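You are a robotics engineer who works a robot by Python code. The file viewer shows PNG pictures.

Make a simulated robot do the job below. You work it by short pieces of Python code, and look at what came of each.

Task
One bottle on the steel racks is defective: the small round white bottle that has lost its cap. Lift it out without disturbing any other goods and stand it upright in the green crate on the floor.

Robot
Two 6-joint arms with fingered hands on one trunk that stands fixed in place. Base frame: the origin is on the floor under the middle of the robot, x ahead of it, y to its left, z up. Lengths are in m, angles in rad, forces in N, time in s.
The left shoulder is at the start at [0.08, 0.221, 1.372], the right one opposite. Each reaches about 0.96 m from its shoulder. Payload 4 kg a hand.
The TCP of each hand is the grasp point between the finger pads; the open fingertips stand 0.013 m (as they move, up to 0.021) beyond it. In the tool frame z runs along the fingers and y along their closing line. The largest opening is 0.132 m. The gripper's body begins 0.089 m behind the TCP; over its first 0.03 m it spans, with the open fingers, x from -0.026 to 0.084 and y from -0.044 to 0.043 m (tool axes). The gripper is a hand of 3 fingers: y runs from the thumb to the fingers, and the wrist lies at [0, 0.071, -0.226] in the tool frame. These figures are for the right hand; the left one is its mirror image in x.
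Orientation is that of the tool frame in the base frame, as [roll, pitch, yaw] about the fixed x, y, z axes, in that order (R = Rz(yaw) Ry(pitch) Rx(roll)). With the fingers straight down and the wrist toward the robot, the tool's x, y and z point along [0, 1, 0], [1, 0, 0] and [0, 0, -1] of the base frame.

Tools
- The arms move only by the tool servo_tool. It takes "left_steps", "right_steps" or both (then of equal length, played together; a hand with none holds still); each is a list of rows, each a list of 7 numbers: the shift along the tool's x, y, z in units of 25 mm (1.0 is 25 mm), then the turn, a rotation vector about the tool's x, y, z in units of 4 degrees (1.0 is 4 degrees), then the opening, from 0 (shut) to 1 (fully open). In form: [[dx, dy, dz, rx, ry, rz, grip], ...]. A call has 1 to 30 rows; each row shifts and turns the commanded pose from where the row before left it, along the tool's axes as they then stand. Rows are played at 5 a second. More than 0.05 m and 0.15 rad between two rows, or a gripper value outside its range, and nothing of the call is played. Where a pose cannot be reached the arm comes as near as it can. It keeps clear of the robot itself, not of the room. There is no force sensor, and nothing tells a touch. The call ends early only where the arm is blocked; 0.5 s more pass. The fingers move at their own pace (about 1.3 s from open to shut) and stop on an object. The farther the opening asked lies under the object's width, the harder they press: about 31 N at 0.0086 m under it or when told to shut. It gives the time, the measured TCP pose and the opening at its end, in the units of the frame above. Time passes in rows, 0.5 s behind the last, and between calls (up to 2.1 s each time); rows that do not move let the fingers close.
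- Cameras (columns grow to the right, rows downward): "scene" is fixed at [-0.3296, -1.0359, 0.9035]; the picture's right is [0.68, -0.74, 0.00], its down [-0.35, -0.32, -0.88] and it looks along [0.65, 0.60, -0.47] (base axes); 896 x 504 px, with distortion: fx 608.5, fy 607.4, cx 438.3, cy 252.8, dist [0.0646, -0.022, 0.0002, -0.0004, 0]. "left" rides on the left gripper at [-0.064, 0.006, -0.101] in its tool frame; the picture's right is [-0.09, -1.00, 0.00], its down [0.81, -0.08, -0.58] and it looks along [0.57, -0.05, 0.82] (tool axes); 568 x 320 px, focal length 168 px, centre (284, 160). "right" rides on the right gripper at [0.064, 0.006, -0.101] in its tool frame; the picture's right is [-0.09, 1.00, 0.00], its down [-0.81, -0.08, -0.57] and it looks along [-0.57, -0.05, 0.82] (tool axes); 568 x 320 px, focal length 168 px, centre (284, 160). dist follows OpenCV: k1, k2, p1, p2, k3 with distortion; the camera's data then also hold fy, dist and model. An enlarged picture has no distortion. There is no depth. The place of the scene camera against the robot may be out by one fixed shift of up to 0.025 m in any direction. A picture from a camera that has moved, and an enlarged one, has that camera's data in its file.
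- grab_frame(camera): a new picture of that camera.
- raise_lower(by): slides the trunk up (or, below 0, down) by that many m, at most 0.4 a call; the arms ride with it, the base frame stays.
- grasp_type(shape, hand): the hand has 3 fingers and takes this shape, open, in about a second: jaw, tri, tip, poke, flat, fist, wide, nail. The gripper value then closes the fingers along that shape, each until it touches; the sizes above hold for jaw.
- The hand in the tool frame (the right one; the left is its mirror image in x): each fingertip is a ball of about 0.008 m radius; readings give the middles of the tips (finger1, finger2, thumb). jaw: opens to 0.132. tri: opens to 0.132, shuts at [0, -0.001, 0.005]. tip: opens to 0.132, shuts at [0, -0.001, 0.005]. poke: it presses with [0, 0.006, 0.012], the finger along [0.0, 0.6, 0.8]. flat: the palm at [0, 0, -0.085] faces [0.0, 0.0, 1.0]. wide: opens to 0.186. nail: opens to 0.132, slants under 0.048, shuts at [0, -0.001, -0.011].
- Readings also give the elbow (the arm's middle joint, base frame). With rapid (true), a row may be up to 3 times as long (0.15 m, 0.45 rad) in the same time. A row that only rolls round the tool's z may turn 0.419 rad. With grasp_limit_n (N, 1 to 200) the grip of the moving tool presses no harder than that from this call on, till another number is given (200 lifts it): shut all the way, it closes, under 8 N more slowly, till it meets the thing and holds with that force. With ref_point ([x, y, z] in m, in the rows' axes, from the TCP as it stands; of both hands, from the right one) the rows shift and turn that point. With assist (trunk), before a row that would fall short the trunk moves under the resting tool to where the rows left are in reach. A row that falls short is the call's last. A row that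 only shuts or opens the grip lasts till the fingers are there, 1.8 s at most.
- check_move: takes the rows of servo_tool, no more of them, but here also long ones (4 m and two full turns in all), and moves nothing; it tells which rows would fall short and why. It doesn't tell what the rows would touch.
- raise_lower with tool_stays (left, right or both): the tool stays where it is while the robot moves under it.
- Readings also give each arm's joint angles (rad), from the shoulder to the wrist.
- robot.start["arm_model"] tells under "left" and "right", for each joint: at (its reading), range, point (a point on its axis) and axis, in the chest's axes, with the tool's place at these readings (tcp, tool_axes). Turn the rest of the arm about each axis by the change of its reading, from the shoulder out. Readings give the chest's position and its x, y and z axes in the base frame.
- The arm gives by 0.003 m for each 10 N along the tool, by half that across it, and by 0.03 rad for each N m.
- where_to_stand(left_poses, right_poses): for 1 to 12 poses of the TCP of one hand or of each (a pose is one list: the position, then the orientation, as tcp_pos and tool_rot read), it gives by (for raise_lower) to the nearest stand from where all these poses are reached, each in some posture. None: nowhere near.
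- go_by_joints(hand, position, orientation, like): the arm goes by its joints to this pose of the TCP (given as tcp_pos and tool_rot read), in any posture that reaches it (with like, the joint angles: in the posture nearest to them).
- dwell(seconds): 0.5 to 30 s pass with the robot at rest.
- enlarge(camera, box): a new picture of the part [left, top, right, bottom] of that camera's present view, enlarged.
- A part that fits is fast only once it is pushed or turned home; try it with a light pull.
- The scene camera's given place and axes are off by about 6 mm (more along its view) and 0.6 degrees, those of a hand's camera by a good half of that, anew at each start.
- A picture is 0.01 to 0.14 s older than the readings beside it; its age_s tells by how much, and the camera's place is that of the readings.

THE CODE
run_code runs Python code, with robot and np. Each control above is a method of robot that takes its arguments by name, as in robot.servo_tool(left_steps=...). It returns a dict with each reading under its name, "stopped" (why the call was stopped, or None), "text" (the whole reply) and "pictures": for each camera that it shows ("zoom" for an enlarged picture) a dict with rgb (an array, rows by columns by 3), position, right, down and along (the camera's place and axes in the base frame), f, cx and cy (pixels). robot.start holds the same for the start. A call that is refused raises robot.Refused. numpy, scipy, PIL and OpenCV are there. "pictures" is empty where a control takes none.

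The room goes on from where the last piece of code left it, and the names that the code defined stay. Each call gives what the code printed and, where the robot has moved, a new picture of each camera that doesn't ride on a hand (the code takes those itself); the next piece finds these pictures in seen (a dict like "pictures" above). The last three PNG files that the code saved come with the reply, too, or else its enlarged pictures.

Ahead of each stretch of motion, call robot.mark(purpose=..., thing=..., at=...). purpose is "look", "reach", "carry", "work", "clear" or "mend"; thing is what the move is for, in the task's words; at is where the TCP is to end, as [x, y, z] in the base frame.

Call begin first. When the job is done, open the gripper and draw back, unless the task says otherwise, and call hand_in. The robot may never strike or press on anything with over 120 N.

Request:
begin()

```text
The code runs in /workdir/runs/start0.
time: 0.0
left_tcp_pos: [0.3403, -0.0067, 0.6684]
left_tool_rot: [-3.14, 0.0, 1.571]
left_opening: 0.1318
left_shape: jaw
left_fingertips: [[-0.0117, 0.0741, 0.0049], [0.0124, 0.0739, 0.0051], [-0.0003, -0.0748, 0.0041]]
left_joint angles: [-0.602, 0.096, 0.0, 1.265, 0.401, -1.937, 0.635]
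left_elbow: [0.1373, 0.1801, 1.0035]
right_tcp_pos: [0.3039, -0.2823, 0.6403]
right_tool_rot: [-3.141, 0.0, 1.572]
right_opening: 0.1319
right_shape: jaw
right_fingertips: [[0.0125, 0.0743, 0.0041], [-0.0114, 0.0743, 0.0061], [0.0005, -0.0749, 0.0037]]
right_joint angles: [0.206, -0.148, 0.0, 1.445, -0.143, -1.979, -0.216]
right_elbow: [0.0618, -0.2179, 0.9965]
trunk travel left (down, up): [-0.625, 0.215]
chest position: [0.0017, -0.0011, 1.3719]
chest axes: [[1.0, -0.0002, -0.0014], [0.0002, 1.0, 0.0006], [0.0014, -0.0006, 1.0]]
at 0 s; pictures: scene
```

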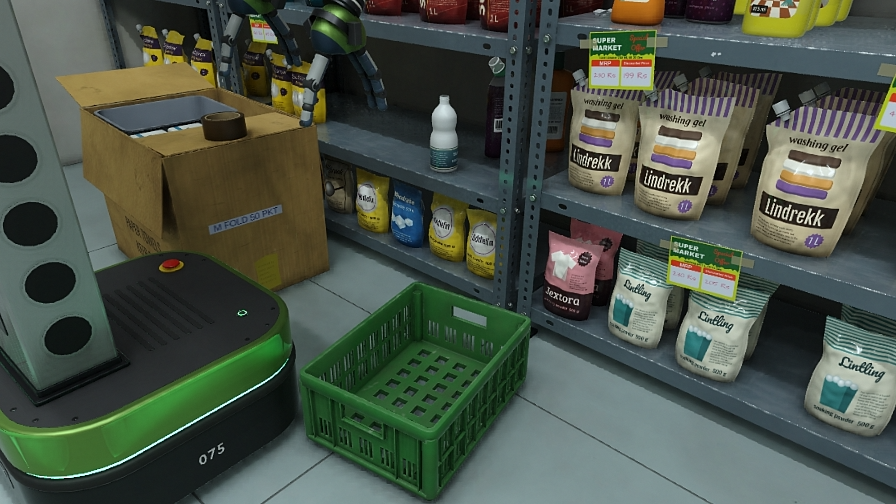

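```python
from PIL import Image
import json
print(robot.start.keys())
print(robot.start['arm_model'])
p=robot.start['pictures']['scene']
print({k:v for k,v in p.items() if k!='rgb'})
L=robot.grab_frame(camera='left'); R=robot.grab_frame(camera='right')
print(L['text']); 
for n,r in (('left',L),('right',R)):
    q=r['pictures'][n]
    print({k:v for k,v in q.items() if k!='rgb'})
    Image.fromarray(q['rgb']).resize((1136,640),Image.LANCZOS).save(n+'.png')
z=robot.enlarge(camera='scene',box=[370,70,520,190])
print({k:v for k,v in z['pictures']['zoom'].items() if k!='rgb'})
Image.fromarray(z['pictures']['zoom']['rgb']).save('z.png')
```

```text
dict_keys(['stopped', 'text', 'time', 'left_tcp_pos', 'left_tool_rot', 'left_opening', 'left_shape', 'left_fingertips', 'left_joint angles', 'left_elbow', 'right_tcp_pos', 'right_tool_rot', 'right_opening', 'right_shape', 'right_fingertips', 'right_joint angles', 'right_elbow', 'trunk travel left (down, up)', 'chest position', 'chest axes', 'pictures', 'arm_model'])
{'left': {'at': [-0.60266, 0.09547, 0.0, 1.26606, 0.40073, -1.93749, 0.63565], 'range': [[-1.8675, 1.8675], [-1.15192, 2.16421], [0.0, 0.0], [0.03491, 2.56563], [-2.86234, 2.86234], [-2.00713, 2.00713], [-3.00197, 3.00197]], 'point': [[0.0779, 0.2217, 0.1037], [0.078, 0.2216, 0.0001], [0.087, 0.2155, -0.1119], [0.1391, 0.1797, -0.3694], [0.2209, 0.1235, -0.4291], [0.4084, -0.0055, -0.4771], [0.3635, -0.0055, -0.5308]], 'axis': [[-0.0014, 0.0006, 1.0], [-0.5669, -0.8238, -0.0003], [0.0, 0.0, 0.0], [-0.5669, -0.8238, -0.0003], [-0.8061, 0.5546, 0.2063], [-0.4558, -0.8043, 0.3813], [0.6414, 0.0003, 0.7672]], 'slides': [False, False, False, False, False, False, False], 'tcp': [0.3381, -0.0056, -0.7029], 'tool_axes': [[0.0003, 1.0, -0.0006], [1.0, -0.0003, 0.0018], [0.0018,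 -0.0006, -1.0]]}, 'right': {'at': [0.20595, -0.14905, 0.0, 1.44443, -0.14347, -1.97885, -0.2159], 'range': [[-1.8675, 1.8675], [-1.15192, 2.16421], [0.0, 0.0], [0.03491, 2.56563], [-2.86234, 2.86234], [-2.00713, 2.00713], [-3.00197, 3.00197]], 'point': [[0.0779, -0.22, 0.104], [0.078, -0.22, 0.0004], [0.0618, -0.2167, -0.1109], [0.0608, -0.2165, -0.3761], [0.1539, -0.236, -0.4423], [0.373, -0.2818, -0.5052], [0.3281, -0.2818, -0.5589]], 'axis': [[0.0014, -0.0006, -1.0], [-0.2045, -0.9789, 0.0003], [0.0, 0.0, 0.0], [-0.2045, -0.9789, 0.0003], [0.9424, -0.197, -0.2704], [-0.1646, -0.9767, 0.1378], [-0.6414, -0.0002, -0.7672]], 'slides': [False, False, False, False, False, False, False], 'tcp': [0.3028, -0.2819, -0.7309], 'tool_axes': [[0.0003, 1.0, -0.0005], [1.0, -0.0003, 0.0018], [0.0018, -0.0005, -1.0]]}}
{'position': array([-0.3296, -1.0359,  0.9035]), 'right': array([ 0.6768, -0.7362,  0.    ]), 'down': array([-0.3467, -0.3187, -0.8822]), 'along': array([ 0.6494,  0.597 , -0.4709]), 'f': 608.5, 'cx': 438.3, 'cy': 252.8, 'fy': 607.4, 'dist': array([ 0.0646, -0.022 ,  0.0002, -0.0004,  0.    ]), 'model': 'radial', 'age_s': 0.037}
taken
{'position': array([ 0.3463, -0.0715,  0.7677]), 'right': array([-0.9956, -0.0929,  0.0014]), 'down': array([-0.0751,  0.813 ,  0.5773]), 'along': array([-0.0548,  0.5748, -0.8165]), 'f': 168.5, 'cx': 284.0, 'cy': 160.0, 'age_s': 0.018}
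{'position': array([ 0.3111, -0.2177,  0.7403]), 'right': array([ 9.956e-01, -9.460e-02, -5.000e-04]), 'down': array([-0.0771, -0.815 ,  0.5744]), 'along': array([-0.0547, -0.5718, -0.8186]), 'f': 168.5, 'cx': 284.0, 'cy': 160.0, 'age_s': 0.032}
{'position': array([-0.3296, -1.0359,  0.9035]), 'right': array([ 0.6768, -0.7362,  0.    ]), 'down': array([-0.3467, -0.3187, -0.8822]), 'along': array([ 0.6494,  0.597 , -0.4709]), 'f': 2578.6, 'cx': 419.6, 'cy': 771.7, 'age_s': 0.037}
at 0 s; pictures: left.png, right.png, z.png
```

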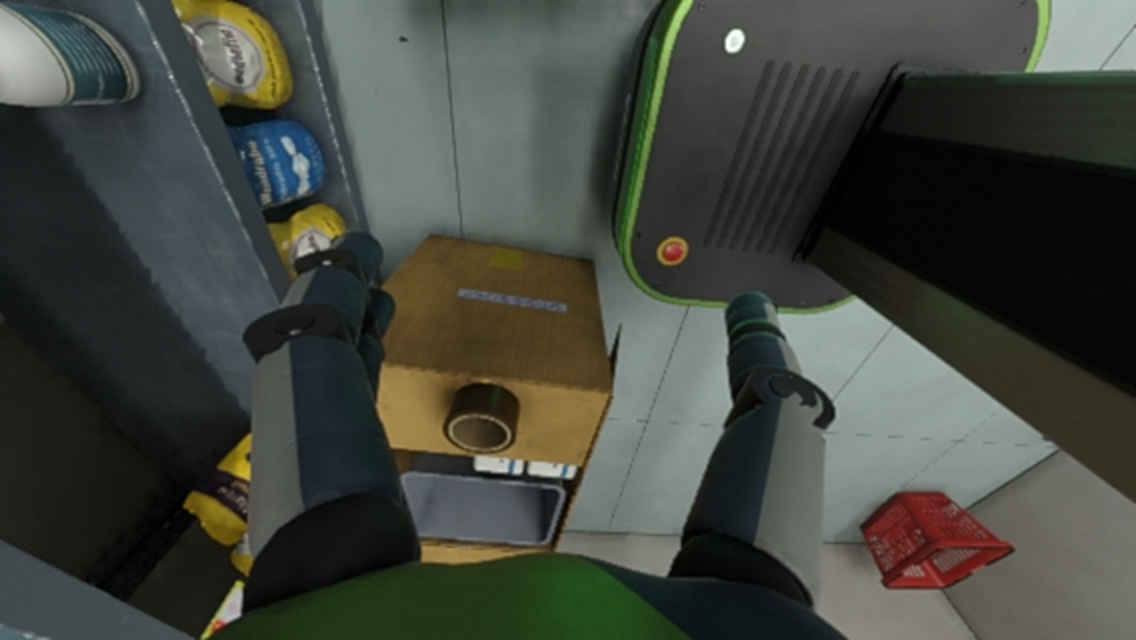

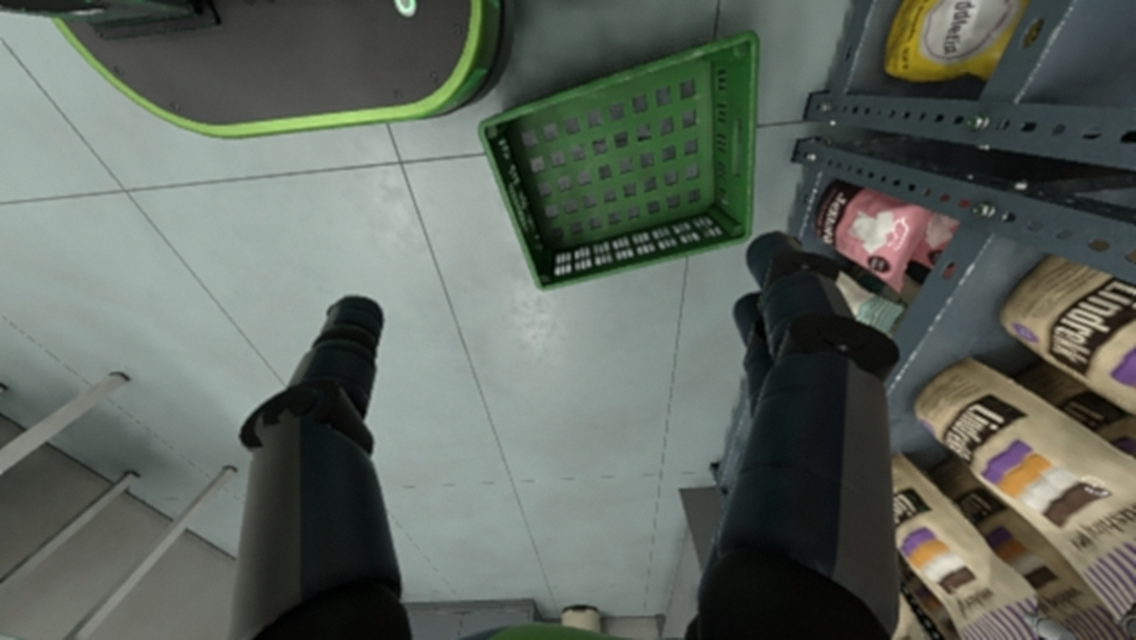

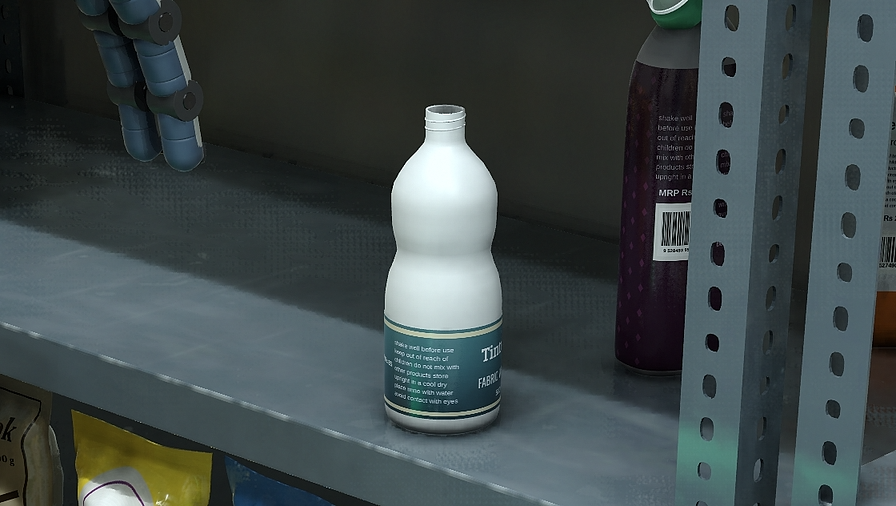

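```python
import cv2
from scipy.spatial.transform import Rotation as Rot
def ray(p,u,v):
    if 'dist' in p:
        K=np.array([[p['f'],0,p['cx']],[0,p.get('fy',p['f']),p['cy']],[0,0,1]])
        x,y=cv2.undistortPoints(np.array([[[u,v]]],float),K,np.array(p['dist']))[0,0]
    else:
        x=(u-p['cx'])/p['f'];y=(v-p['cy'])/p['f']
    d=np.array(p['along'])+x*np.array(p['right'])+y*np.array(p['down'])
    return np.array(p['position']),d/np.linalg.norm(d)
def proj(p,X):
    d=np.array(X)-p['position']
    c=np.array([d@p['right'],d@p['down'],d@p['along']])
    x,y=c[0]/c[2],c[1]/c[2]
    if 'dist' in p:
        k=p['dist'];r2=x*x+y*y;s=1+k[0]*r2+k[1]*r2*r2
        x,y=x*s+2*k[2]*x*y+k[3]*(r2+2*x*x),y*s+k[2]*(r2+2*y*y)+2*k[3]*x*y
    return np.array([p['cx']+p['f']*x,p['cy']+p.get('fy',p['f'])*y])
def onz(p,u,v,z):
    o,d=ray(p,u,v);return o+d*(z-o[2])/d[2]
def tri(*rs):
    A=np.zeros((3,3));b=np.zeros(3)
    for o,d in rs:
        M=np.eye(3)-np.outer(d,d);A+=M;b+=M@o
    X=np.linalg.solve(A,b)
    return X,[np.linalg.norm((X-o)-((X-o)@d)*d) for o,d in rs]
S0=robot.start['pictures']['scene'];L0=L['pictures']['left'];R0=R['pictures']['right'];Zb=z['pictures']['zoom']
def zoom(cam,box,name):
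    q=robot.enlarge(camera=cam,box=box)['pictures']['zoom']
    Image.fromarray(q['rgb']).save(name);return q
Zl=zoom('left',[0,0,160,90],'z1.png')
Zc=zoom('scene',[260,270,600,504],'z2.png')
Zs=zoom('scene',[250,0,610,202],'z3.png')
```

```text
at 0 s; pictures: z1.png, z2.png, z3.png
```

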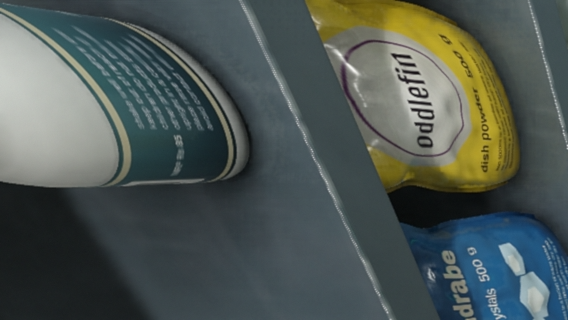

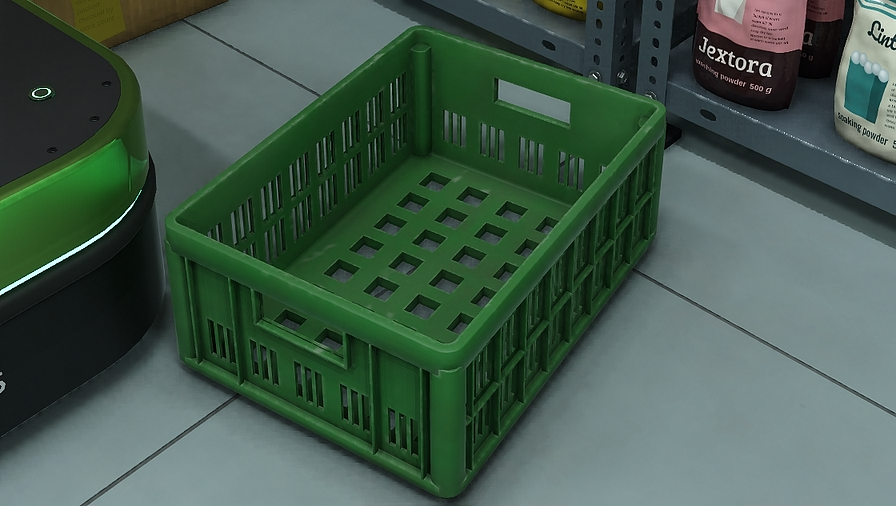

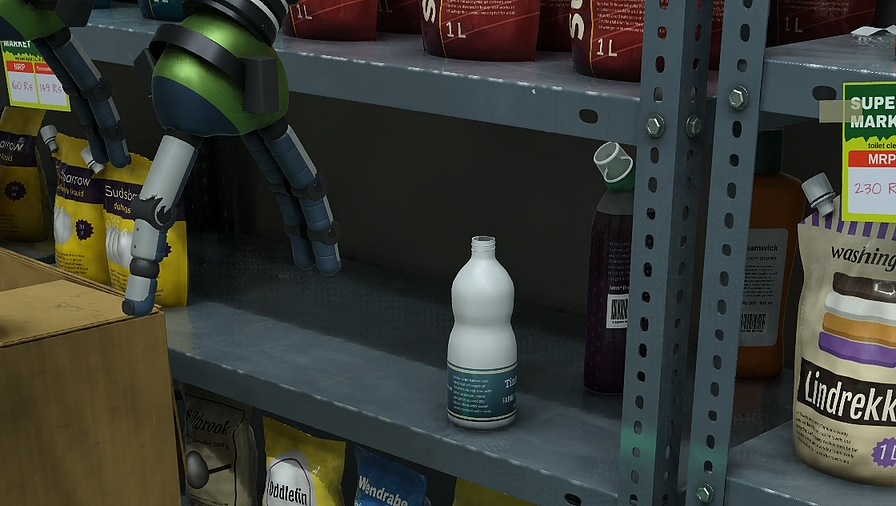

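```python
for a,b in [((168,218),(481,124)),((415,26),(756,32)),((665,103),(751,238)),((450,362),(541,288))]:
    print(tri(ray(Zc,*a),ray(R0,b[0]/2,b[1]/2)))
print('floor', onz(Zc,450,498,0), onz(Zc,185,362,0))
Zr=zoom('right',[220,0,400,160],'z1.png')
Zr2=zoom('right',[380,0,568,130],'z2.png')
# bottle: label's lower edge
for z_ in (0.38,0.40,0.42,0.44,0.46):
    print(z_,onz(Zb,443,412,z_),onz(Zl,205,105,z_), onz(Zb,0,325,z_),onz(Zb,555,503,z_),onz(Zl,243,3,z_),onz(Zl,388,318,z_))
```

```text
(array([ 0.16982602, -0.24647589,  0.17309187]), [np.float64(0.012216000212929169), np.float64(0.012216000212929158)])
(array([ 0.54011435, -0.18011485,  0.18168175]), [np.float64(0.013630641333644503), np.float64(0.013630641333644588)])
(array([ 0.59491271, -0.45824494,  0.18357067]), [np.float64(0.009225729251113935), np.float64(0.00922572925111404)])
(array([ 0.21876232, -0.53035946,  0.16601843]), [np.float64(0.011242033137406158), np.float64(0.011242033137406083)])
floor [ 0.21830261 -0.51474619  0.        ] [ 1.63342008e-01 -2.30300973e-01 -1.11022302e-16]
0.38 [ 0.72978348 -0.08055545  0.38      ] [ 0.7569078  -0.04993568  0.38      ] [0.6568028  0.23470499 0.38      ] [ 0.66645902 -0.21874658  0.38      ] [ 0.71295535 -0.09258036  0.38      ] [0.71549557 0.04980096 0.38      ]
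0.4 [ 0.68931037 -0.11705381  0.4       ] [ 0.73572607 -0.0510481   0.4       ] [0.61911788 0.1861623  0.4       ] [ 0.62840519 -0.24996543  0.4       ] [ 0.69404096 -0.0914929   0.4       ] [0.69645014 0.0435435  0.4       ]
0.42 [ 0.64883727 -0.15355217  0.42      ] [ 0.71454434 -0.05216052  0.42      ] [0.58143296 0.13761961 0.42      ] [ 0.59035136 -0.28118428  0.42      ] [ 0.67512658 -0.09040544  0.42      ] [0.67740472 0.03728603 0.42      ]
0.44 [ 0.60836417 -0.19005053  0.44      ] [ 0.69336261 -0.05327295  0.44      ] [0.54374804 0.08907691 0.44      ] [ 0.55229753 -0.31240313  0.44      ] [ 0.65621219 -0.08931799  0.44      ] [0.65835929 0.03102857 0.44      ]
0.46 [ 0.56789106 -0.22654889  0.46      ] [ 0.67218088 -0.05438537  0.46      ] [0.50606312 0.04053422 0.46      ] [ 0.5142437  -0.34362198  0.46      ] [ 0.63729781 -0.08823053  0.46      ] [0.63931387 0.0247711  0.46      ]
at 0 s; pictures: z1.png, z2.png
```

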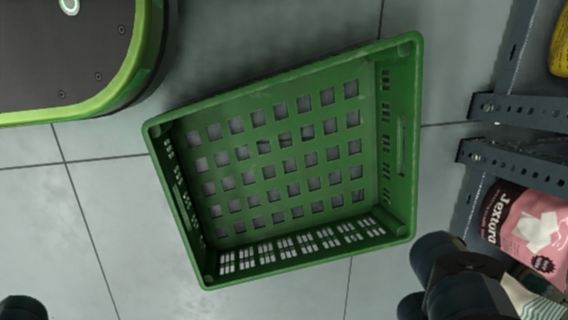

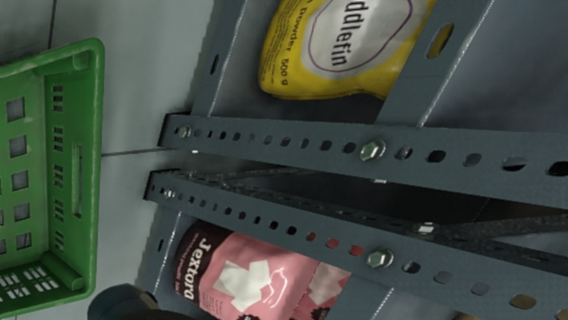

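```python
Za=zoom('scene',[270,30,430,140],'z1.png')
Zd=zoom('scene',[140,230,290,330],'z2.png')
Ze=zoom('scene',[460,170,620,350],'z3.png')
st=robot.start
for h in ('left','right'):
    Rm=Rot.from_euler('xyz',st[h+'_tool_rot']).as_matrix()
    for t in st[h+'_fingertips']:
        X=np.array(st[h+'_tcp_pos'])+Rm@np.array(t)
        print(h,X,proj(Za,X),proj(S0,X))
```

```text
left [ 0.41439448 -0.01838491  0.66338199] [279.01137801 158.35974618] [313.08102154  64.33201243]
left [0.41418926 0.00571505 0.66318231] [244.42616599 151.37965356] [305.49297438  62.73972542]
left [ 0.26549363 -0.00701524  0.66441914] [-43.8321577  207.11652917] [242.17164871  74.41963912]
right [ 0.37818246 -0.26971058  0.63615597] [624.00168625 339.89353872] [388.46217208 104.43301574]
right [ 0.37821004 -0.29361056  0.63415597] [669.22287681 356.67602569] [398.28525103 108.11399265]
right [ 0.22899727 -0.28189016  0.63664439] [322.32034618 429.27450693] [322.91016928 123.65952878]
at 0 s; pictures: z1.png, z2.png, z3.png
```

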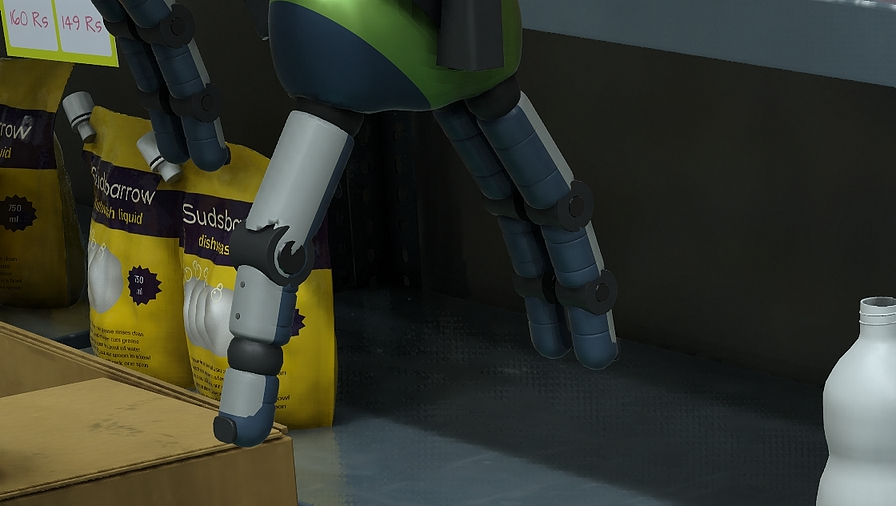

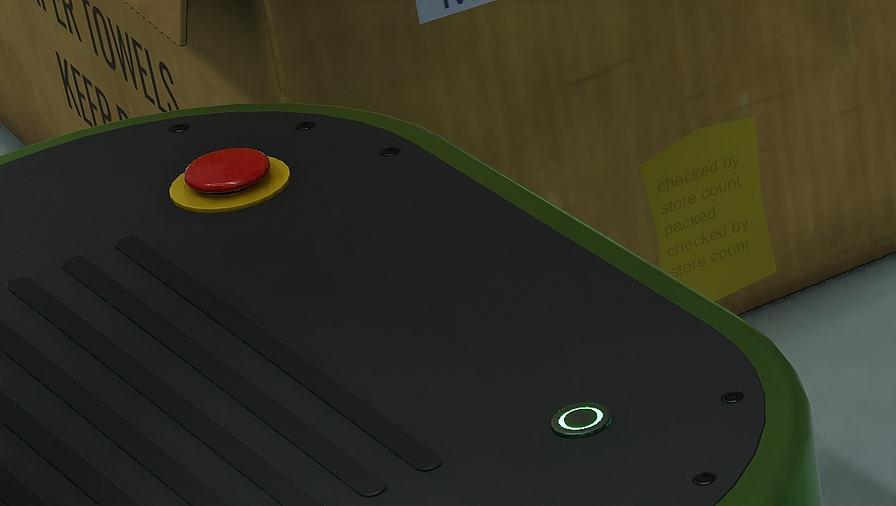

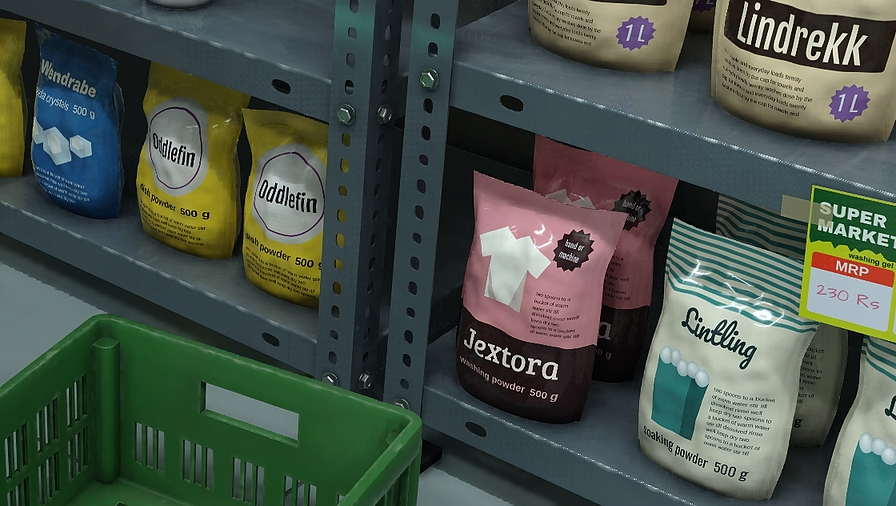

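```python
Zl2=zoom('left',[300,0,460,150],'z1.png')
Zl3=zoom('left',[180,100,340,260],'z2.png')
Zf=zoom('scene',[150,90,350,290],'z3.png')
```

```text
at 0 s; pictures: z1.png, z2.png, z3.png
```

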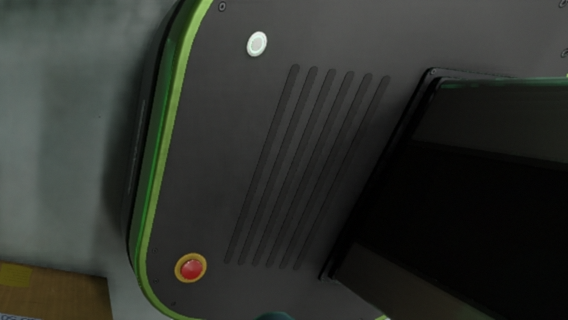

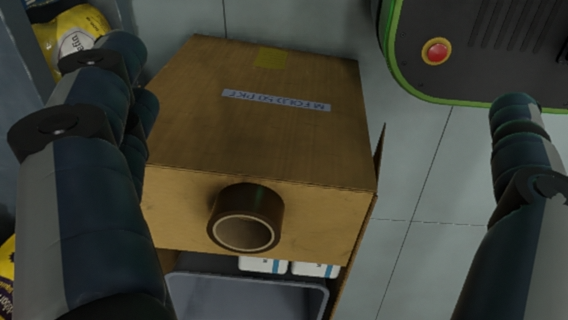

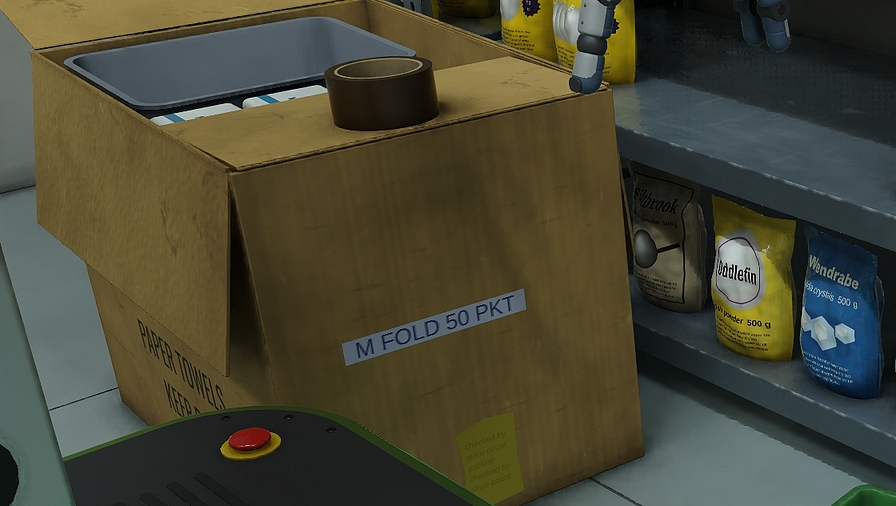

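```python
from scipy.optimize import least_squares
def adj(p,t,w):
    q=dict(p);Rm=Rot.from_rotvec(w).as_matrix()
    q['position']=np.array(p['position'])+t
    for k in ('right','down','along'):q[k]=Rm@np.array(p[k])
    return q
# obs: (cam, pic, uv)
pts={
'c1':[('S',Zc,(170,218)),('R',Zr,(144,125))],
'c2':[('S',Zc,(415,27)),('R',Zr,(420,34))],
'c3':[('S',Zc,(663,104)),('R',Zr,(413,237))],
'c4':[('S',Zc,(452,355)),('R',Zr,(205,287))],
'b1':[('S',Ze,(345,115)),('R',Zr2,(371,150))],
'b2':[('S',Ze,(429,79)),('R',Zr2,(378,259))],
'b3':[('S',Ze,(330,380)),('R',Zr2,(183,132))],
'pw':[('S',Zd,(581,418)),('L',Zl2,(257,43.5)),('R',Zr,(69,4))],
'es':[('S',Zd,(227,167)),('L',Zl2,(191,269))],
'st1':[('S',Zd,(428,466)),('L',Zl2,(296,66))],
'st2':[('S',Zd,(126,241)),('L',Zl2,(228,262))],
'sc1':[('S',Zd,(732,397)),('L',Zl2,(222,7)),('R',Zr,(112,38))],
'sc2':[('S',Zd,(704,479)),('R',Zr,(98,77))],
'bx1':[('S',Zf,(232,173)),('L',Zl3,(376,193))],
'bx2':[('S',Zf,(644,456)),('L',Zl3,(194,34))],
'lb1':[('S',Zf,(343,344)),('L',Zl3,(331,111))],
'lb2':[('S',Zf,(526,309)),('L',Zl3,(224,89))],
'tape':[('S',Zf,(379,68)),('L',Zl3,(244,233))],
}
tips=[((0.41439448,-0.01838491,0.66338199),(210,152)),((0.41418926,0.00571505,0.66318231),(174,146)),((0.37818246,-0.26971058,0.63615597),(551,337)),((0.37821004,-0.29361056,0.63415597),(595,348)),((0.22899727,-0.28189016,0.63664439),(249,421))]
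names=list(pts)
X0=np.array([tri(*[ray(p,*uv) for c,p,uv in pts[n]])[0] for n in names])
def res(x):
    cam={c:(x[i*6:i*6+3],x[i*6+3:i*6+6]) for i,c in enumerate('SLR')}
    r=[]
    for j,n in enumerate(names):
        X=x[18+3*j:21+3*j]
        for c,p,uv in pts[n]:
            s=3 if c=='S' else 1.5
            if n[0]=='c': s*=2
            r+=list((proj(adj(p,*cam[c]),X)-uv)/s)
        if n=='bx2': r.append(X[2]/0.003)
    for X,uv in tips: r+=list((proj(adj(Za,*cam['S']),X)-uv)/5)
    r+=list(x[0:3]/0.016)+list(x[3:6]/0.007)
    for i in (6,12): r+=list(x[i:i+3]/0.0025)+list(x[i+3:i+6]/0.005)
    return np.array(r)
sol=least_squares(res,np.r_[np.zeros(18),X0.ravel()],loss='soft_l1')
x=sol.x;print(x[:18].reshape(3,6).round(4),sol.cost)
print(res(x).round(1))
for j,n in enumerate(names):print(n,x[18+3*j:21+3*j].round(3))
CS=(x[0:3],x[3:6]);CL=(x[6:9],x[9:12]);CR=(x[12:15],x[15:18])
aS=lambda p:adj(p,*CS)
aL=lambda p:adj(p,*CL)
for z_ in (0.38,0.39,0.40,0.41,0.42):
    print(z_,onz(aS(Zb),443,412,z_).round(3),onz(aL(Zl),205,115,z_).round(3), onz(aS(Zb),0,325,z_).round(3),onz(aS(Zb),555,503,z_).round(3),onz(aL(Zl),243,3,z_).round(3),onz(aL(Zl),388,318,z_).round(3))
```

```text
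[[ 0.0057 -0.0104 -0.0024 -0.0018 -0.0021 -0.0138]
 [-0.0024 -0.0015  0.004  -0.003   0.0049  0.0002]
 [ 0.0024  0.0015 -0.0011  0.0025 -0.0034  0.0005]] 13.942162208125861
[-0.3 -0.   0.2  0.1  0.4 -0.2 -0.2 -0.1 -0.2  0.1  0.2  0.1 -0.2  0.
  0.2  0.1  0.3 -0.3 -0.1 -0.1  0.1 -0.2 -0.1 -0.1 -0.2  0.2  0.2  0.1
  0.  -0.1 -0.7  0.2 -0.6  0.6  0.4  0.2  0.6  0.7  0.3  0.1  0.3  0.3
 -0.1 -0.  -0.1 -0.1 -0.6  0.2  0.5 -1.3  4.8 -2.7 -0.  -0.   0.1  0.
  0.2  0.2  0.1  0.2 -0.4 -0.3 -0.2 -0.3 -0.2 -0.2 -0.1 -0.1 -0.2 -0.1
  0.  -0.1 -0.   0.3  0.2  0.2  0.2 -0.1  0.1  0.2 -0.1  0.2 -0.8  0.4
  0.3 -0.5  0.1  0.4 -0.7 -0.1 -0.3 -0.3 -2.  -1.  -0.6  1.6 -0.6  1.
  0.   1.   0.6 -0.5  0.5 -0.7  0.1]
c1 [ 0.182 -0.253  0.167]
c2 [ 0.564 -0.185  0.163]
c3 [ 0.615 -0.468  0.164]
c4 [ 0.232 -0.537  0.158]
b1 [ 0.752 -0.291  0.317]
b2 [ 0.751 -0.37   0.372]
b3 [ 0.751 -0.29   0.053]
pw [ 0.15  -0.132  0.259]
es [0.15  0.134 0.266]
st1 [ 0.096 -0.117  0.258]
st2 [0.097 0.119 0.26 ]
sc1 [ 0.196 -0.159  0.257]
sc2 [ 0.16  -0.194  0.255]
bx1 [0.246 0.28  0.441]
bx2 [ 0.637  0.247 -0.   ]
lb1 [0.311 0.269 0.254]
lb2 [0.51  0.255 0.228]
tape [0.422 0.315 0.492]
0.38 [ 0.746 -0.11   0.38 ] [ 0.757 -0.048  0.38 ] [0.676 0.204 0.38 ] [ 0.681 -0.246  0.38 ] [ 0.711 -0.095  0.38 ] [0.713 0.048 0.38 ]
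0.39 [ 0.726 -0.128  0.39 ] [ 0.747 -0.049  0.39 ] [0.657 0.18  0.39 ] [ 0.662 -0.262  0.39 ] [ 0.701 -0.095  0.39 ] [0.703 0.045 0.39 ]
0.4 [ 0.705 -0.146  0.4  ] [ 0.736 -0.049  0.4  ] [0.638 0.156 0.4  ] [ 0.643 -0.277  0.4  ] [ 0.692 -0.094  0.4  ] [0.694 0.042 0.4  ]
0.41 [ 0.684 -0.164  0.41 ] [ 0.726 -0.05   0.41 ] [0.619 0.132 0.41 ] [ 0.623 -0.293  0.41 ] [ 0.683 -0.094  0.41 ] [0.685 0.039 0.41 ]
0.42 [ 0.664 -0.182  0.42 ] [ 0.715 -0.051  0.42 ] [0.6   0.108 0.42 ] [ 0.604 -0.308  0.42 ] [ 0.673 -0.093  0.42 ] [0.675 0.035 0.42 ]
at 0 s; pictures: none, as the robot has not moved
```

```python
for z_ in (0.33,0.335,0.34,0.345,0.35,0.36):
    print(z_,onz(aS(Zb),443,412,z_).round(3),onz(aL(Zl),205,125,z_).round(3), onz(aS(Zb),0,325,z_).round(3),onz(aS(Zb),555,503,z_).round(3),onz(aL(Zl),243,3,z_).round(3),onz(aL(Zl),388,318,z_).round(3))
def onx(p,u,v,x):
    o,d=ray(p,u,v);return o+d*(x-o[0])/d[0]
print('upper shelf', [onx(aS(Zs),*uv,0.757).round(3) for uv in [(300,52),(635,97),(300,87),(635,140)]])
print('upright', [onx(aS(Zs),*uv,0.755).round(3) for uv in [(640,100),(680,100),(620,480),(655,480)]])
print('tag', [onx(aS(Zs),*uv,0.75).round(3) for uv in [(70,110),(10,105)]])
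# label text triangulation: start/end of 'shake well before use', 
print(tri(ray(aS(Zb),394,343),ray(aL(Zl),125,159)))
print(tri(ray(aS(Zb),394,394),ray(aL(Zl),211,128)))
# silhouette fit
def tang(p,u,v,ax):
    o,d=ray(p,u,v)
    n=np.array([-d[1],d[0]]);n/=np.linalg.norm(n)
    t=(np.array(ax)-o[:2])@d[:2]/(d[:2]@d[:2])
    return (np.array(ax)-o[:2])@n,(o+t*d)[2]
obs=[(aS(Zb),384,340),(aS(Zb),502,340),(aS(Zb),385,400),(aS(Zb),501,400),(aL(Zl),125,185),(aL(Zl),215,181),(aL(Zl),130,24),(aL(Zl),185,52)]
def r2(a): return [abs(tang(p,u,v,a[:2])[0])-a[2] for p,u,v in obs]
s=least_squares(r2,[0.81,-0.05,0.034]);print(s.x,np.round(r2(s.x),4))
ax=s.x[:2]
for uv in [(426,110),(466,110),(426,138),(466,138),(391,195),(498,195),(395,250),(492,250),(385,305),(502,305),(387,412),(499,412)]:
    print(uv,np.round(tang(aS(Zb),*uv,ax),4))
print('purple',onz(aS(Zb),660,358,0.34))
```

```text
0.33 [ 0.849 -0.02   0.33 ] [ 0.813 -0.04   0.33 ] [0.772 0.324 0.33 ] [ 0.778 -0.17   0.33 ] [ 0.758 -0.098  0.33 ] [0.76  0.063 0.33 ]
0.335 [ 0.838 -0.029  0.335] [ 0.808 -0.04   0.335] [0.763 0.312 0.335] [ 0.768 -0.177  0.335] [ 0.753 -0.098  0.335] [0.755 0.062 0.335]
0.34 [ 0.828 -0.038  0.34 ] [ 0.803 -0.041  0.34 ] [0.753 0.3   0.34 ] [ 0.758 -0.185  0.34 ] [ 0.748 -0.098  0.34 ] [0.751 0.06  0.34 ]
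0.345 [ 0.818 -0.047  0.345] [ 0.797 -0.041  0.345] [0.744 0.288 0.345] [ 0.749 -0.193  0.345] [ 0.744 -0.097  0.345] [0.746 0.059 0.345]
0.35 [ 0.808 -0.056  0.35 ] [ 0.792 -0.041  0.35 ] [0.734 0.276 0.35 ] [ 0.739 -0.2    0.35 ] [ 0.739 -0.097  0.35 ] [0.741 0.057 0.35 ]
0.36 [ 0.787 -0.074  0.36 ] [ 0.781 -0.042  0.36 ] [0.715 0.252 0.36 ] [ 0.72  -0.216  0.36 ] [ 0.729 -0.096  0.36 ] [0.732 0.054 0.36 ]
upper shelf [array([0.757, 0.142, 0.696]), array([ 0.757, -0.267,  0.697]), array([0.757, 0.145, 0.663]), array([ 0.757, -0.269,  0.662])]
upright [array([ 0.755, -0.273,  0.695]), array([ 0.755, -0.313,  0.699]), array([ 0.755, -0.274,  0.356]), array([ 0.755, -0.313,  0.367])]
tag [array([0.75 , 0.536, 0.598]), array([0.75 , 0.661, 0.59 ])]
(array([ 0.79816404, -0.0249656 ,  0.39045926]), [np.float64(0.0011571307929913839), np.float64(0.001157130792991571)])
(array([ 0.77621466, -0.04195343,  0.36516723]), [np.float64(0.0019614514173618425), np.float64(0.001961451417361729)])
[ 0.81984021 -0.04510434  0.03471305] [ 0.0017  0.0013  0.0012  0.0013 -0.0014 -0.0014  0.0034 -0.0061]
(426, 110) [-0.0112  0.5312]
(466, 110) [0.0123 0.5313]
(426, 138) [-0.0111  0.5147]
(466, 138) [0.0125 0.5149]
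(391, 195) [-0.0319  0.4807]
(498, 195) [0.032 0.481]
(395, 250) [-0.0295  0.4471]
(492, 250) [0.0289 0.4474]
(385, 305) [-0.0357  0.4129]
(502, 305) [0.0356 0.4133]
(387, 412) [-0.0347  0.3441]
(499, 412) [0.0349 0.3446]
purple [ 1.00202223 -0.07635506  0.34      ]
at 0 s; pictures: none, as the robot has not moved
```

```python
def Rg(pitch,yaw):
    t=np.radians(pitch)
    M=np.array([[np.sin(t),0,np.cos(t)],[0,-1,0],[np.cos(t),0,-np.sin(t)]]).T
    return Rot.from_euler('z',yaw,degrees=True).as_matrix()@M
eul=lambda M:list(Rot.from_matrix(M).as_euler('xyz'))
AM=robot.start['arm_model']
def fk(h,q,cz):
    m=AM[h];T=np.eye(4);P=[]
    for i in range(7):
        a=np.array(m['axis'][i]);p=np.array(m['point'][i])
        P.append((T@np.r_[p,1])[:3])
        if np.linalg.norm(a)<.5:continue
        Rm=Rot.from_rotvec(a/np.linalg.norm(a)*(q[i]-m['at'][i])).as_matrix()
        A=np.eye(4);A[:3,:3]=Rm;A[:3,3]=p-Rm@p;T=T@A
    c=np.array([0.0017,-0.0011,cz])
    return (T@np.r_[m['tcp'],1])[:3]+c,T[:3,:3]@np.array(m['tool_axes']).T,np.array(P)+c
def ik(h,p,M,cz,q0):
    idx=[0,1,3,4,5,6];rg=np.array(AM[h]['range'])[idx]
    def f(v):
        q=np.zeros(7);q[idx]=v;a,b,_=fk(h,q,cz)
        return np.r_[a-p,0.2*Rot.from_matrix(b@M.T).as_rotvec()]
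    s=least_squares(f,np.clip(np.array(q0)[idx],rg[:,0]+1e-4,rg[:,1]-1e-4),bounds=(rg[:,0],rg[:,1]))
    q=np.zeros(7);q[idx]=s.x;return q,np.linalg.norm(s.fun)
def walk(h,way,q):
    for (p0,M0,c0),(p1,M1,c1) in zip(way[:-1],way[1:]):
        w=Rot.from_matrix(M0.T@M1).as_rotvec();em=0;dq=0
        for s in np.linspace(0,1,11)[1:]:
            qn,e=ik(h,np.array(p0)*(1-s)+np.array(p1)*s,M0@Rot.from_rotvec(w*s).as_matrix(),c0*(1-s)+c1*s,q);em=max(em,e);dq=max(dq,abs(qn-q).max());q=qn
        P=fk(h,q,c1)[2]
        print(np.round(p1,3),round(c1,3),'q',q.round(2),'err %.4f dq %.2f'%(em,dq),'elb',P[3].round(2),'wr',P[5].round(2))
    return q
Mst=Rot.from_euler('xyz',st['right_tool_rot']).as_matrix()
for pit,yaw,dz in [(42,0,.45),(42,15,.45),(42,15,.4),(42,30,.45)]:
    print(pit,yaw,dz)
    M=Rg(pit,yaw);cz=1.372-dz;g=np.array([0.82,-0.045,0.447]);u=np.array([np.cos(np.radians(yaw)),np.sin(np.radians(yaw)),0])
    way=[(st['right_tcp_pos'],Mst,1.372),(g-0.24*u+[0,0,0.2],M,1.372),(g-0.24*u+[0,0,0.2],M,cz),(g,M,cz),(g-0.17*u+[0,0,0.03],M,cz),([0.43,-0.355,0.35],Rg(pit,10),cz),([0.43,-0.355,0.115],Rg(pit,10),cz)]
    walk('right',way,np.array(st['right_joint angles']))
print(robot.where_to_stand(right_poses=[[0.82,-0.045,0.447]+eul(Rg(42,15)),[0.43,-0.355,0.115]+eul(Rg(42,10))])['text'])
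# base outline
print([onz(aL(Zl2),*uv,0.24).round(3) for uv in [(158,110),(140,230)]],[onz(aL(Zl2),*uv,0.17).round(3) for uv in [(141,110),(127,230)]])
```

```text
42 0 0.45
[ 0.58  -0.045  0.647] 1.372 q [-0.31  0.09  0.    0.95  1.41 -0.46  0.41] err 0.0000 dq 0.28 elb [ 0.15 -0.2   1.  ] wr [ 0.41 -0.12  0.8 ]
[ 0.58  -0.045  0.647] 0.922 q [-0.31  0.17  0.    2.28  0.46 -1.49  1.76] err 0.0000 dq 0.34 elb [ 0.18 -0.19  0.56] wr [ 0.41 -0.12  0.8 ]
[ 0.82  -0.045  0.447] 0.922 q [-0.18  0.59  0.    0.99  0.79 -0.84  1.12] err 0.0000 dq 0.20 elb [ 0.32 -0.18  0.63] wr [ 0.65 -0.12  0.6 ]
[ 0.65  -0.045  0.477] 0.922 q [-0.26  0.11  0.    1.78  0.59 -1.03  1.44] err 0.0000 dq 0.11 elb [ 0.16 -0.2   0.55] wr [ 0.48 -0.12  0.63]
[ 0.43  -0.355  0.35 ] 0.922 q [ 0.87 -0.2   0.    1.74  1.   -1.83  0.34] err 0.0000 dq 0.14 elb [ 0.06 -0.19  0.55] wr [ 0.28 -0.45  0.5 ]
[ 0.43  -0.355  0.115] 0.922 q [ 0.87  0.33  0.    0.21  1.03 -1.26 -0.5 ] err 0.0021 dq 0.45 elb [ 0.18 -0.34  0.58] wr [ 0.28 -0.45  0.27]
42 15 0.45
[ 0.588 -0.107  0.647] 1.372 q [-0.01  0.14  0.    0.89  1.27 -0.93  0.22] err 0.0000 dq 0.19 elb [ 0.17 -0.22  1.01] wr [ 0.44 -0.22  0.8 ]
[ 0.588 -0.107  0.647] 0.922 q [-0.01  0.2   0.    2.23  0.88 -1.71  1.47] err 0.0000 dq 0.27 elb [ 0.19 -0.22  0.56] wr [ 0.44 -0.22  0.8 ]
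[ 0.82  -0.045  0.447] 0.922 q [-0.11  0.66  0.    0.87  0.97 -1.07  0.81] err 0.0000 dq 0.22 elb [ 0.34 -0.19  0.65] wr [ 0.68 -0.16  0.6 ]
[ 0.656 -0.089  0.477] 0.922 q [-0.05  0.16  0.    1.73  0.88 -1.33  1.07] err 0.0000 dq 0.13 elb [ 0.18 -0.22  0.56] wr [ 0.51 -0.2   0.63]
[ 0.43  -0.355  0.35 ] 0.922 q [ 0.87 -0.2   0.    1.74  1.   -1.83  0.34] err 0.0000 dq 0.11 elb [ 0.06 -0.19  0.55] wr [ 0.28 -0.45  0.5 ]
[ 0.43  -0.355  0.115] 0.922 q [ 0.87  0.33  0.    0.21  1.03 -1.26 -0.5 ] err 0.0021 dq 0.45 elb [ 0.18 -0.34  0.58] wr [ 0.28 -0.45  0.27]
42 15 0.4
[ 0.588 -0.107  0.647] 1.372 q [-0.01  0.14  0.    0.89  1.27 -0.93  0.22] err 0.0000 dq 0.19 elb [ 0.17 -0.22  1.01] wr [ 0.44 -0.22  0.8 ]
[ 0.588 -0.107  0.647] 0.972 q [-0.01  0.11  0.    2.17  0.87 -1.61  1.35] err 0.0000 dq 0.24 elb [ 0.16 -0.22  0.6 ] wr [ 0.44 -0.22  0.8 ]
[ 0.82  -0.045  0.447] 0.972 q [-0.11  0.72  0.    0.6   1.08 -0.96  0.6 ] err 0.0000 dq 0.32 elb [ 0.36 -0.19  0.72] wr [ 0.68 -0.16  0.6 ]
[ 0.656 -0.089  0.477] 0.972 q [-0.05  0.14  0.    1.61  0.91 -1.24  0.96] err 0.0000 dq 0.18 elb [ 0.17 -0.22  0.61] wr [ 0.51 -0.2   0.63]
[ 0.43  -0.355  0.35 ] 0.972 q [ 0.87 -0.17  0.    1.57  0.98 -1.75  0.21] err 0.0000 dq 0.11 elb [ 0.06 -0.2   0.6 ] wr [ 0.28 -0.45  0.5 ]
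[ 0.43  -0.355  0.115] 0.972 q [ 0.81  0.3   0.    0.21  1.05 -1.12 -0.47] err 0.0367 dq 0.42 elb [ 0.18 -0.33  0.63] wr [ 0.28 -0.43  0.31]
42 30 0.45
[ 0.612 -0.165  0.647] 1.372 q [ 0.21  0.47  0.    0.37  1.15 -1.23 -0.13] err 0.0000 dq 0.29 elb [ 0.28 -0.26  1.05] wr [ 0.5  -0.31  0.8 ]
[ 0.612 -0.165  0.647] 0.922 q [ 0.21  0.35  0.    2.01  1.18 -1.95  1.23] err 0.0000 dq 0.49 elb [ 0.24 -0.25  0.58] wr [ 0.5  -0.31  0.8 ]
[ 0.82  -0.045  0.447] 0.922 q [-0.05  0.82  0.    0.57  1.06 -1.27  0.5 ] err 0.0000 dq 0.31 elb [ 0.38 -0.21  0.7 ] wr [ 0.71 -0.19  0.6 ]
[ 0.673 -0.13   0.477] 0.922 q [ 0.11  0.3   0.    1.54  1.03 -1.63  0.8 ] err 0.0000 dq 0.19 elb [ 0.23 -0.24  0.58] wr [ 0.56 -0.27  0.63]
[ 0.43  -0.355  0.35 ] 0.922 q [ 0.87 -0.2   0.    1.74  1.   -1.83  0.34] err 0.0000 dq 0.10 elb [ 0.06 -0.19  0.55] wr [ 0.28 -0.45  0.5 ]
[ 0.43  -0.355  0.115] 0.922 q [ 0.87  0.33  0.    0.21  1.03 -1.26 -0.5 ] err 0.0021 dq 0.45 elb [ 0.18 -0.34  0.58] wr [ 0.28 -0.45  0.27]
by: -0.6
[array([ 0.241, -0.06 ,  0.24 ]), array([0.234, 0.09 , 0.24 ])] [array([ 0.251, -0.057,  0.17 ]), array([0.242, 0.113, 0.17 ])]
at 0 s; pictures: scene
```

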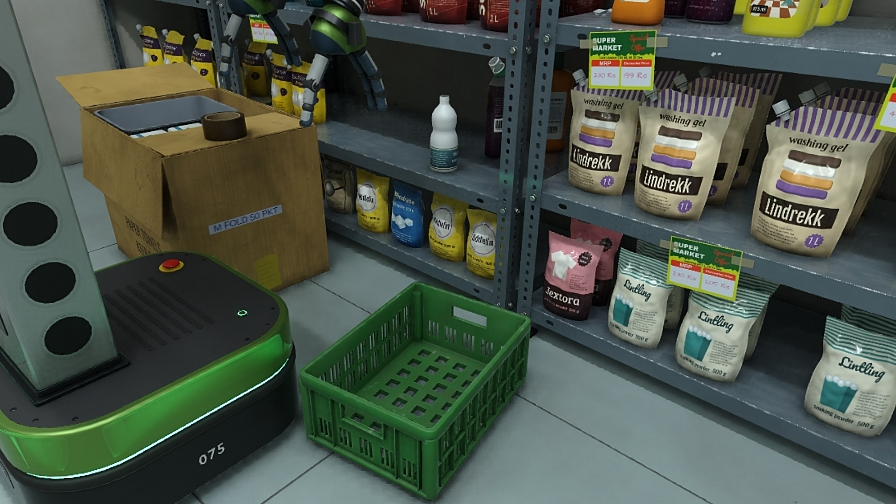

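```python
from scipy.spatial.transform import Slerp
from scipy.interpolate import CubicSpline
def pose(r,h): return np.array(r[h+'_tcp_pos']),Rot.from_euler('xyz',r[h+'_tool_rot']).as_matrix()
def rows_from(p,M,Ps,Ms,gs):
    out=[]
    for P,N,g in zip(Ps,Ms,gs):
        out.append([float(v) for v in np.r_[M.T@(P-p)/0.025,np.degrees(Rot.from_matrix(M.T@N).as_rotvec())/4,g]]);p,M=P,N
    return out
def ease(n,a=0.25):
    t=(np.arange(n)+.5)/n;v=np.minimum(1,np.minimum(t,1-t)/a);return np.cumsum(v)/v.sum()
def bez(C,s):
    C=[np.array(c,float) for c in C]
    while len(C)>1:C=[a*(1-s)+b*s for a,b in zip(C[:-1],C[1:])]
    return C[0]
def path(C,M0,M1,n,g0,g1=None,a=0.25):
    g1=g0 if g1 is None else g1
    ss=np.linspace(0,1,400);B=np.array([bez(C,s) for s in ss]);l=np.r_[0,np.cumsum(np.linalg.norm(np.diff(B,axis=0),axis=1))]
    e=ease(n,a);w=Rot.from_matrix(M0.T@M1).as_rotvec()
    Ps=[bez(C,np.interp(s*l[-1],l,ss)) for s in e];Ms=[M0@Rot.from_rotvec(w*s).as_matrix() for s in e]
    return Ps,Ms,[g0+(g1-g0)*s for s in e]
def show(r):
    print('stopped',r['stopped'],'t',r['time'])
    for k in ('right_tcp_pos','right_tool_rot','right_opening','right_joint angles','right_elbow','left_tcp_pos','left_elbow','chest position'):print(' ',k,r.get(k))
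G=np.array([0.82,-0.045,0.447]);MG=Rg(42,10)
pr,Mr=pose(st,'right');pl,Ml=pose(st,'left')
A=np.array([0.57,-0.15,0.66]);AL=np.array([0.40,0.07,0.68])
ML1=Rot.from_euler('y',-10,degrees=True).as_matrix()@Ml
way=[(pr,Mr,1.372),(A,MG,1.372),(A-[0,0,.1],MG,1.272),(A-[0,0,.1],MG,.872),([0.71,-0.064,0.50],MG,.872),(G,MG,.872),([0.66,-0.08,0.48],MG,.872),([0.44,-0.353,0.33],Rg(42,0),.872),([0.44,-0.353,0.115],Rg(42,0),.872)]
walk('right',way,np.array(st['right_joint angles']))
walk('left',[(pl,Ml,1.372),(AL,ML1,1.372),(AL-[0,0,.5],ML1,.872)],np.array(st['left_joint angles']))
n=17
rr=rows_from(pr,Mr,*path([pr,[0.45,-0.27,0.66],A],Mr,MG,n,1.0))
lr=rows_from(pl,Ml,*path([pl,AL],Ml,ML1,n,1.0))
print(np.abs(np.array(rr)).max(0), max(np.linalg.norm(r[3:6]) for r in rr)*np.radians(4))
print(robot.check_move(left_steps=lr,right_steps=rr)['text'])
```

```text
[ 0.57 -0.15  0.66] 1.372 q [ 0.08  0.03  0.    1.07  1.22 -0.95  0.3 ] err 0.0000 dq 0.17 elb [ 0.13 -0.23  1.  ] wr [ 0.42 -0.25  0.81]
[ 0.57 -0.15  0.56] 1.272 q [ 0.08  0.03  0.    1.07  1.22 -0.95  0.3 ] err 0.0000 dq 0.00 elb [ 0.13 -0.23  0.9 ] wr [ 0.42 -0.25  0.71]
[ 0.57 -0.15  0.56] 0.872 q [ 0.08  0.07  0.    2.26  0.88 -1.65  1.39] err 0.0000 dq 0.20 elb [ 0.15 -0.23  0.5 ] wr [ 0.42 -0.25  0.71]
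[ 0.71  -0.064  0.5  ] 0.872 q [-0.12  0.33  0.    1.71  0.77 -1.32  1.29] err 0.0000 dq 0.06 elb [ 0.24 -0.2   0.53] wr [ 0.56 -0.16  0.65]
[ 0.82  -0.045  0.447] 0.872 q [-0.13  0.62  0.    1.09  0.85 -1.09  1.04] err 0.0000 dq 0.08 elb [ 0.33 -0.19  0.59] wr [ 0.67 -0.14  0.6 ]
[ 0.66 -0.08  0.48] 0.872 q [-0.1   0.19  0.    1.85  0.78 -1.34  1.28] err 0.0000 dq 0.10 elb [ 0.19 -0.21  0.51] wr [ 0.51 -0.18  0.63]
[ 0.44  -0.353  0.33 ] 0.872 q [ 0.81 -0.27  0.    1.89  1.03 -1.67  0.53] err 0.0000 dq 0.12 elb [ 0.04 -0.17  0.5 ] wr [ 0.27 -0.42  0.48]
[ 0.44  -0.353  0.115] 0.872 q [ 0.81 -0.04  0.    0.99  1.08 -1.33 -0.06] err 0.0000 dq 0.13 elb [ 0.1  -0.24  0.5 ] wr [ 0.27 -0.42  0.27]
[0.4  0.07 0.68] 1.372 q [-0.41  0.03  0.    1.41  0.21 -1.92  0.43] err 0.0000 dq 0.02 elb [0.12 0.2  1.  ] wr [0.43 0.07 0.91]
[0.4  0.07 0.18] 0.872 q [-0.41  0.03  0.    1.41  0.21 -1.92  0.43] err 0.0000 dq 0.00 elb [0.12 0.2  0.5 ] wr [0.43 0.07 0.41]
[0.8301173  0.86843649 0.54338007 0.65466822 0.77906882 1.4690142
 1.        ] 0.12475950309837285
every row is in reach
left fingertips at the last pose, as now bent (base frame): [[0.473, 0.058, 0.688], [0.473, 0.082, 0.688], [0.326, 0.07, 0.663]]
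right fingertips at the last pose, as now bent (base frame): [[0.595, -0.221, 0.666], [0.579, -0.224, 0.648], [0.56, -0.076, 0.658]]
at 0 s; pictures: scene
```

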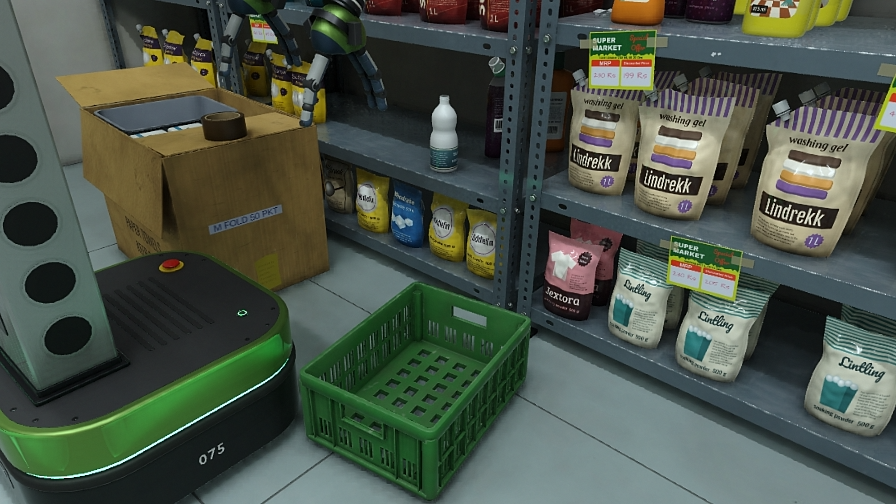

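```python
robot.mark(purpose='reach',thing='small round white bottle without cap',at=list(map(float,A)))
r=robot.servo_tool(left_steps=lr,right_steps=rr);show(r)
R1=robot.grab_frame(camera='right')['pictures']['right']
Image.fromarray(R1['rgb']).resize((1136,640),Image.LANCZOS).save('right.png')
print(proj(R1,[0.82,-0.045,0.531]),proj(R1,[0.82,-0.045,0.342]))
```

```text
stopped None t 4.8
  right_tcp_pos [0.57, -0.1516, 0.6597]
  right_tool_rot [3.139, -0.837, 0.177]
  right_opening 0.1319
  right_joint angles [0.087, 0.024, 0.0, 1.087, 1.21, -0.96, 0.309]
  right_elbow [0.1248, -0.2259, 1.0004]
  left_tcp_pos [0.3985, 0.0688, 0.6791]
  left_elbow [0.1215, 0.2032, 0.9973]
  chest position [0.002, -0.0007, 1.3719]
[245.85039952  34.17623907] [264.3975866   95.47237094]
at 5 s; pictures: scene, right.png
```

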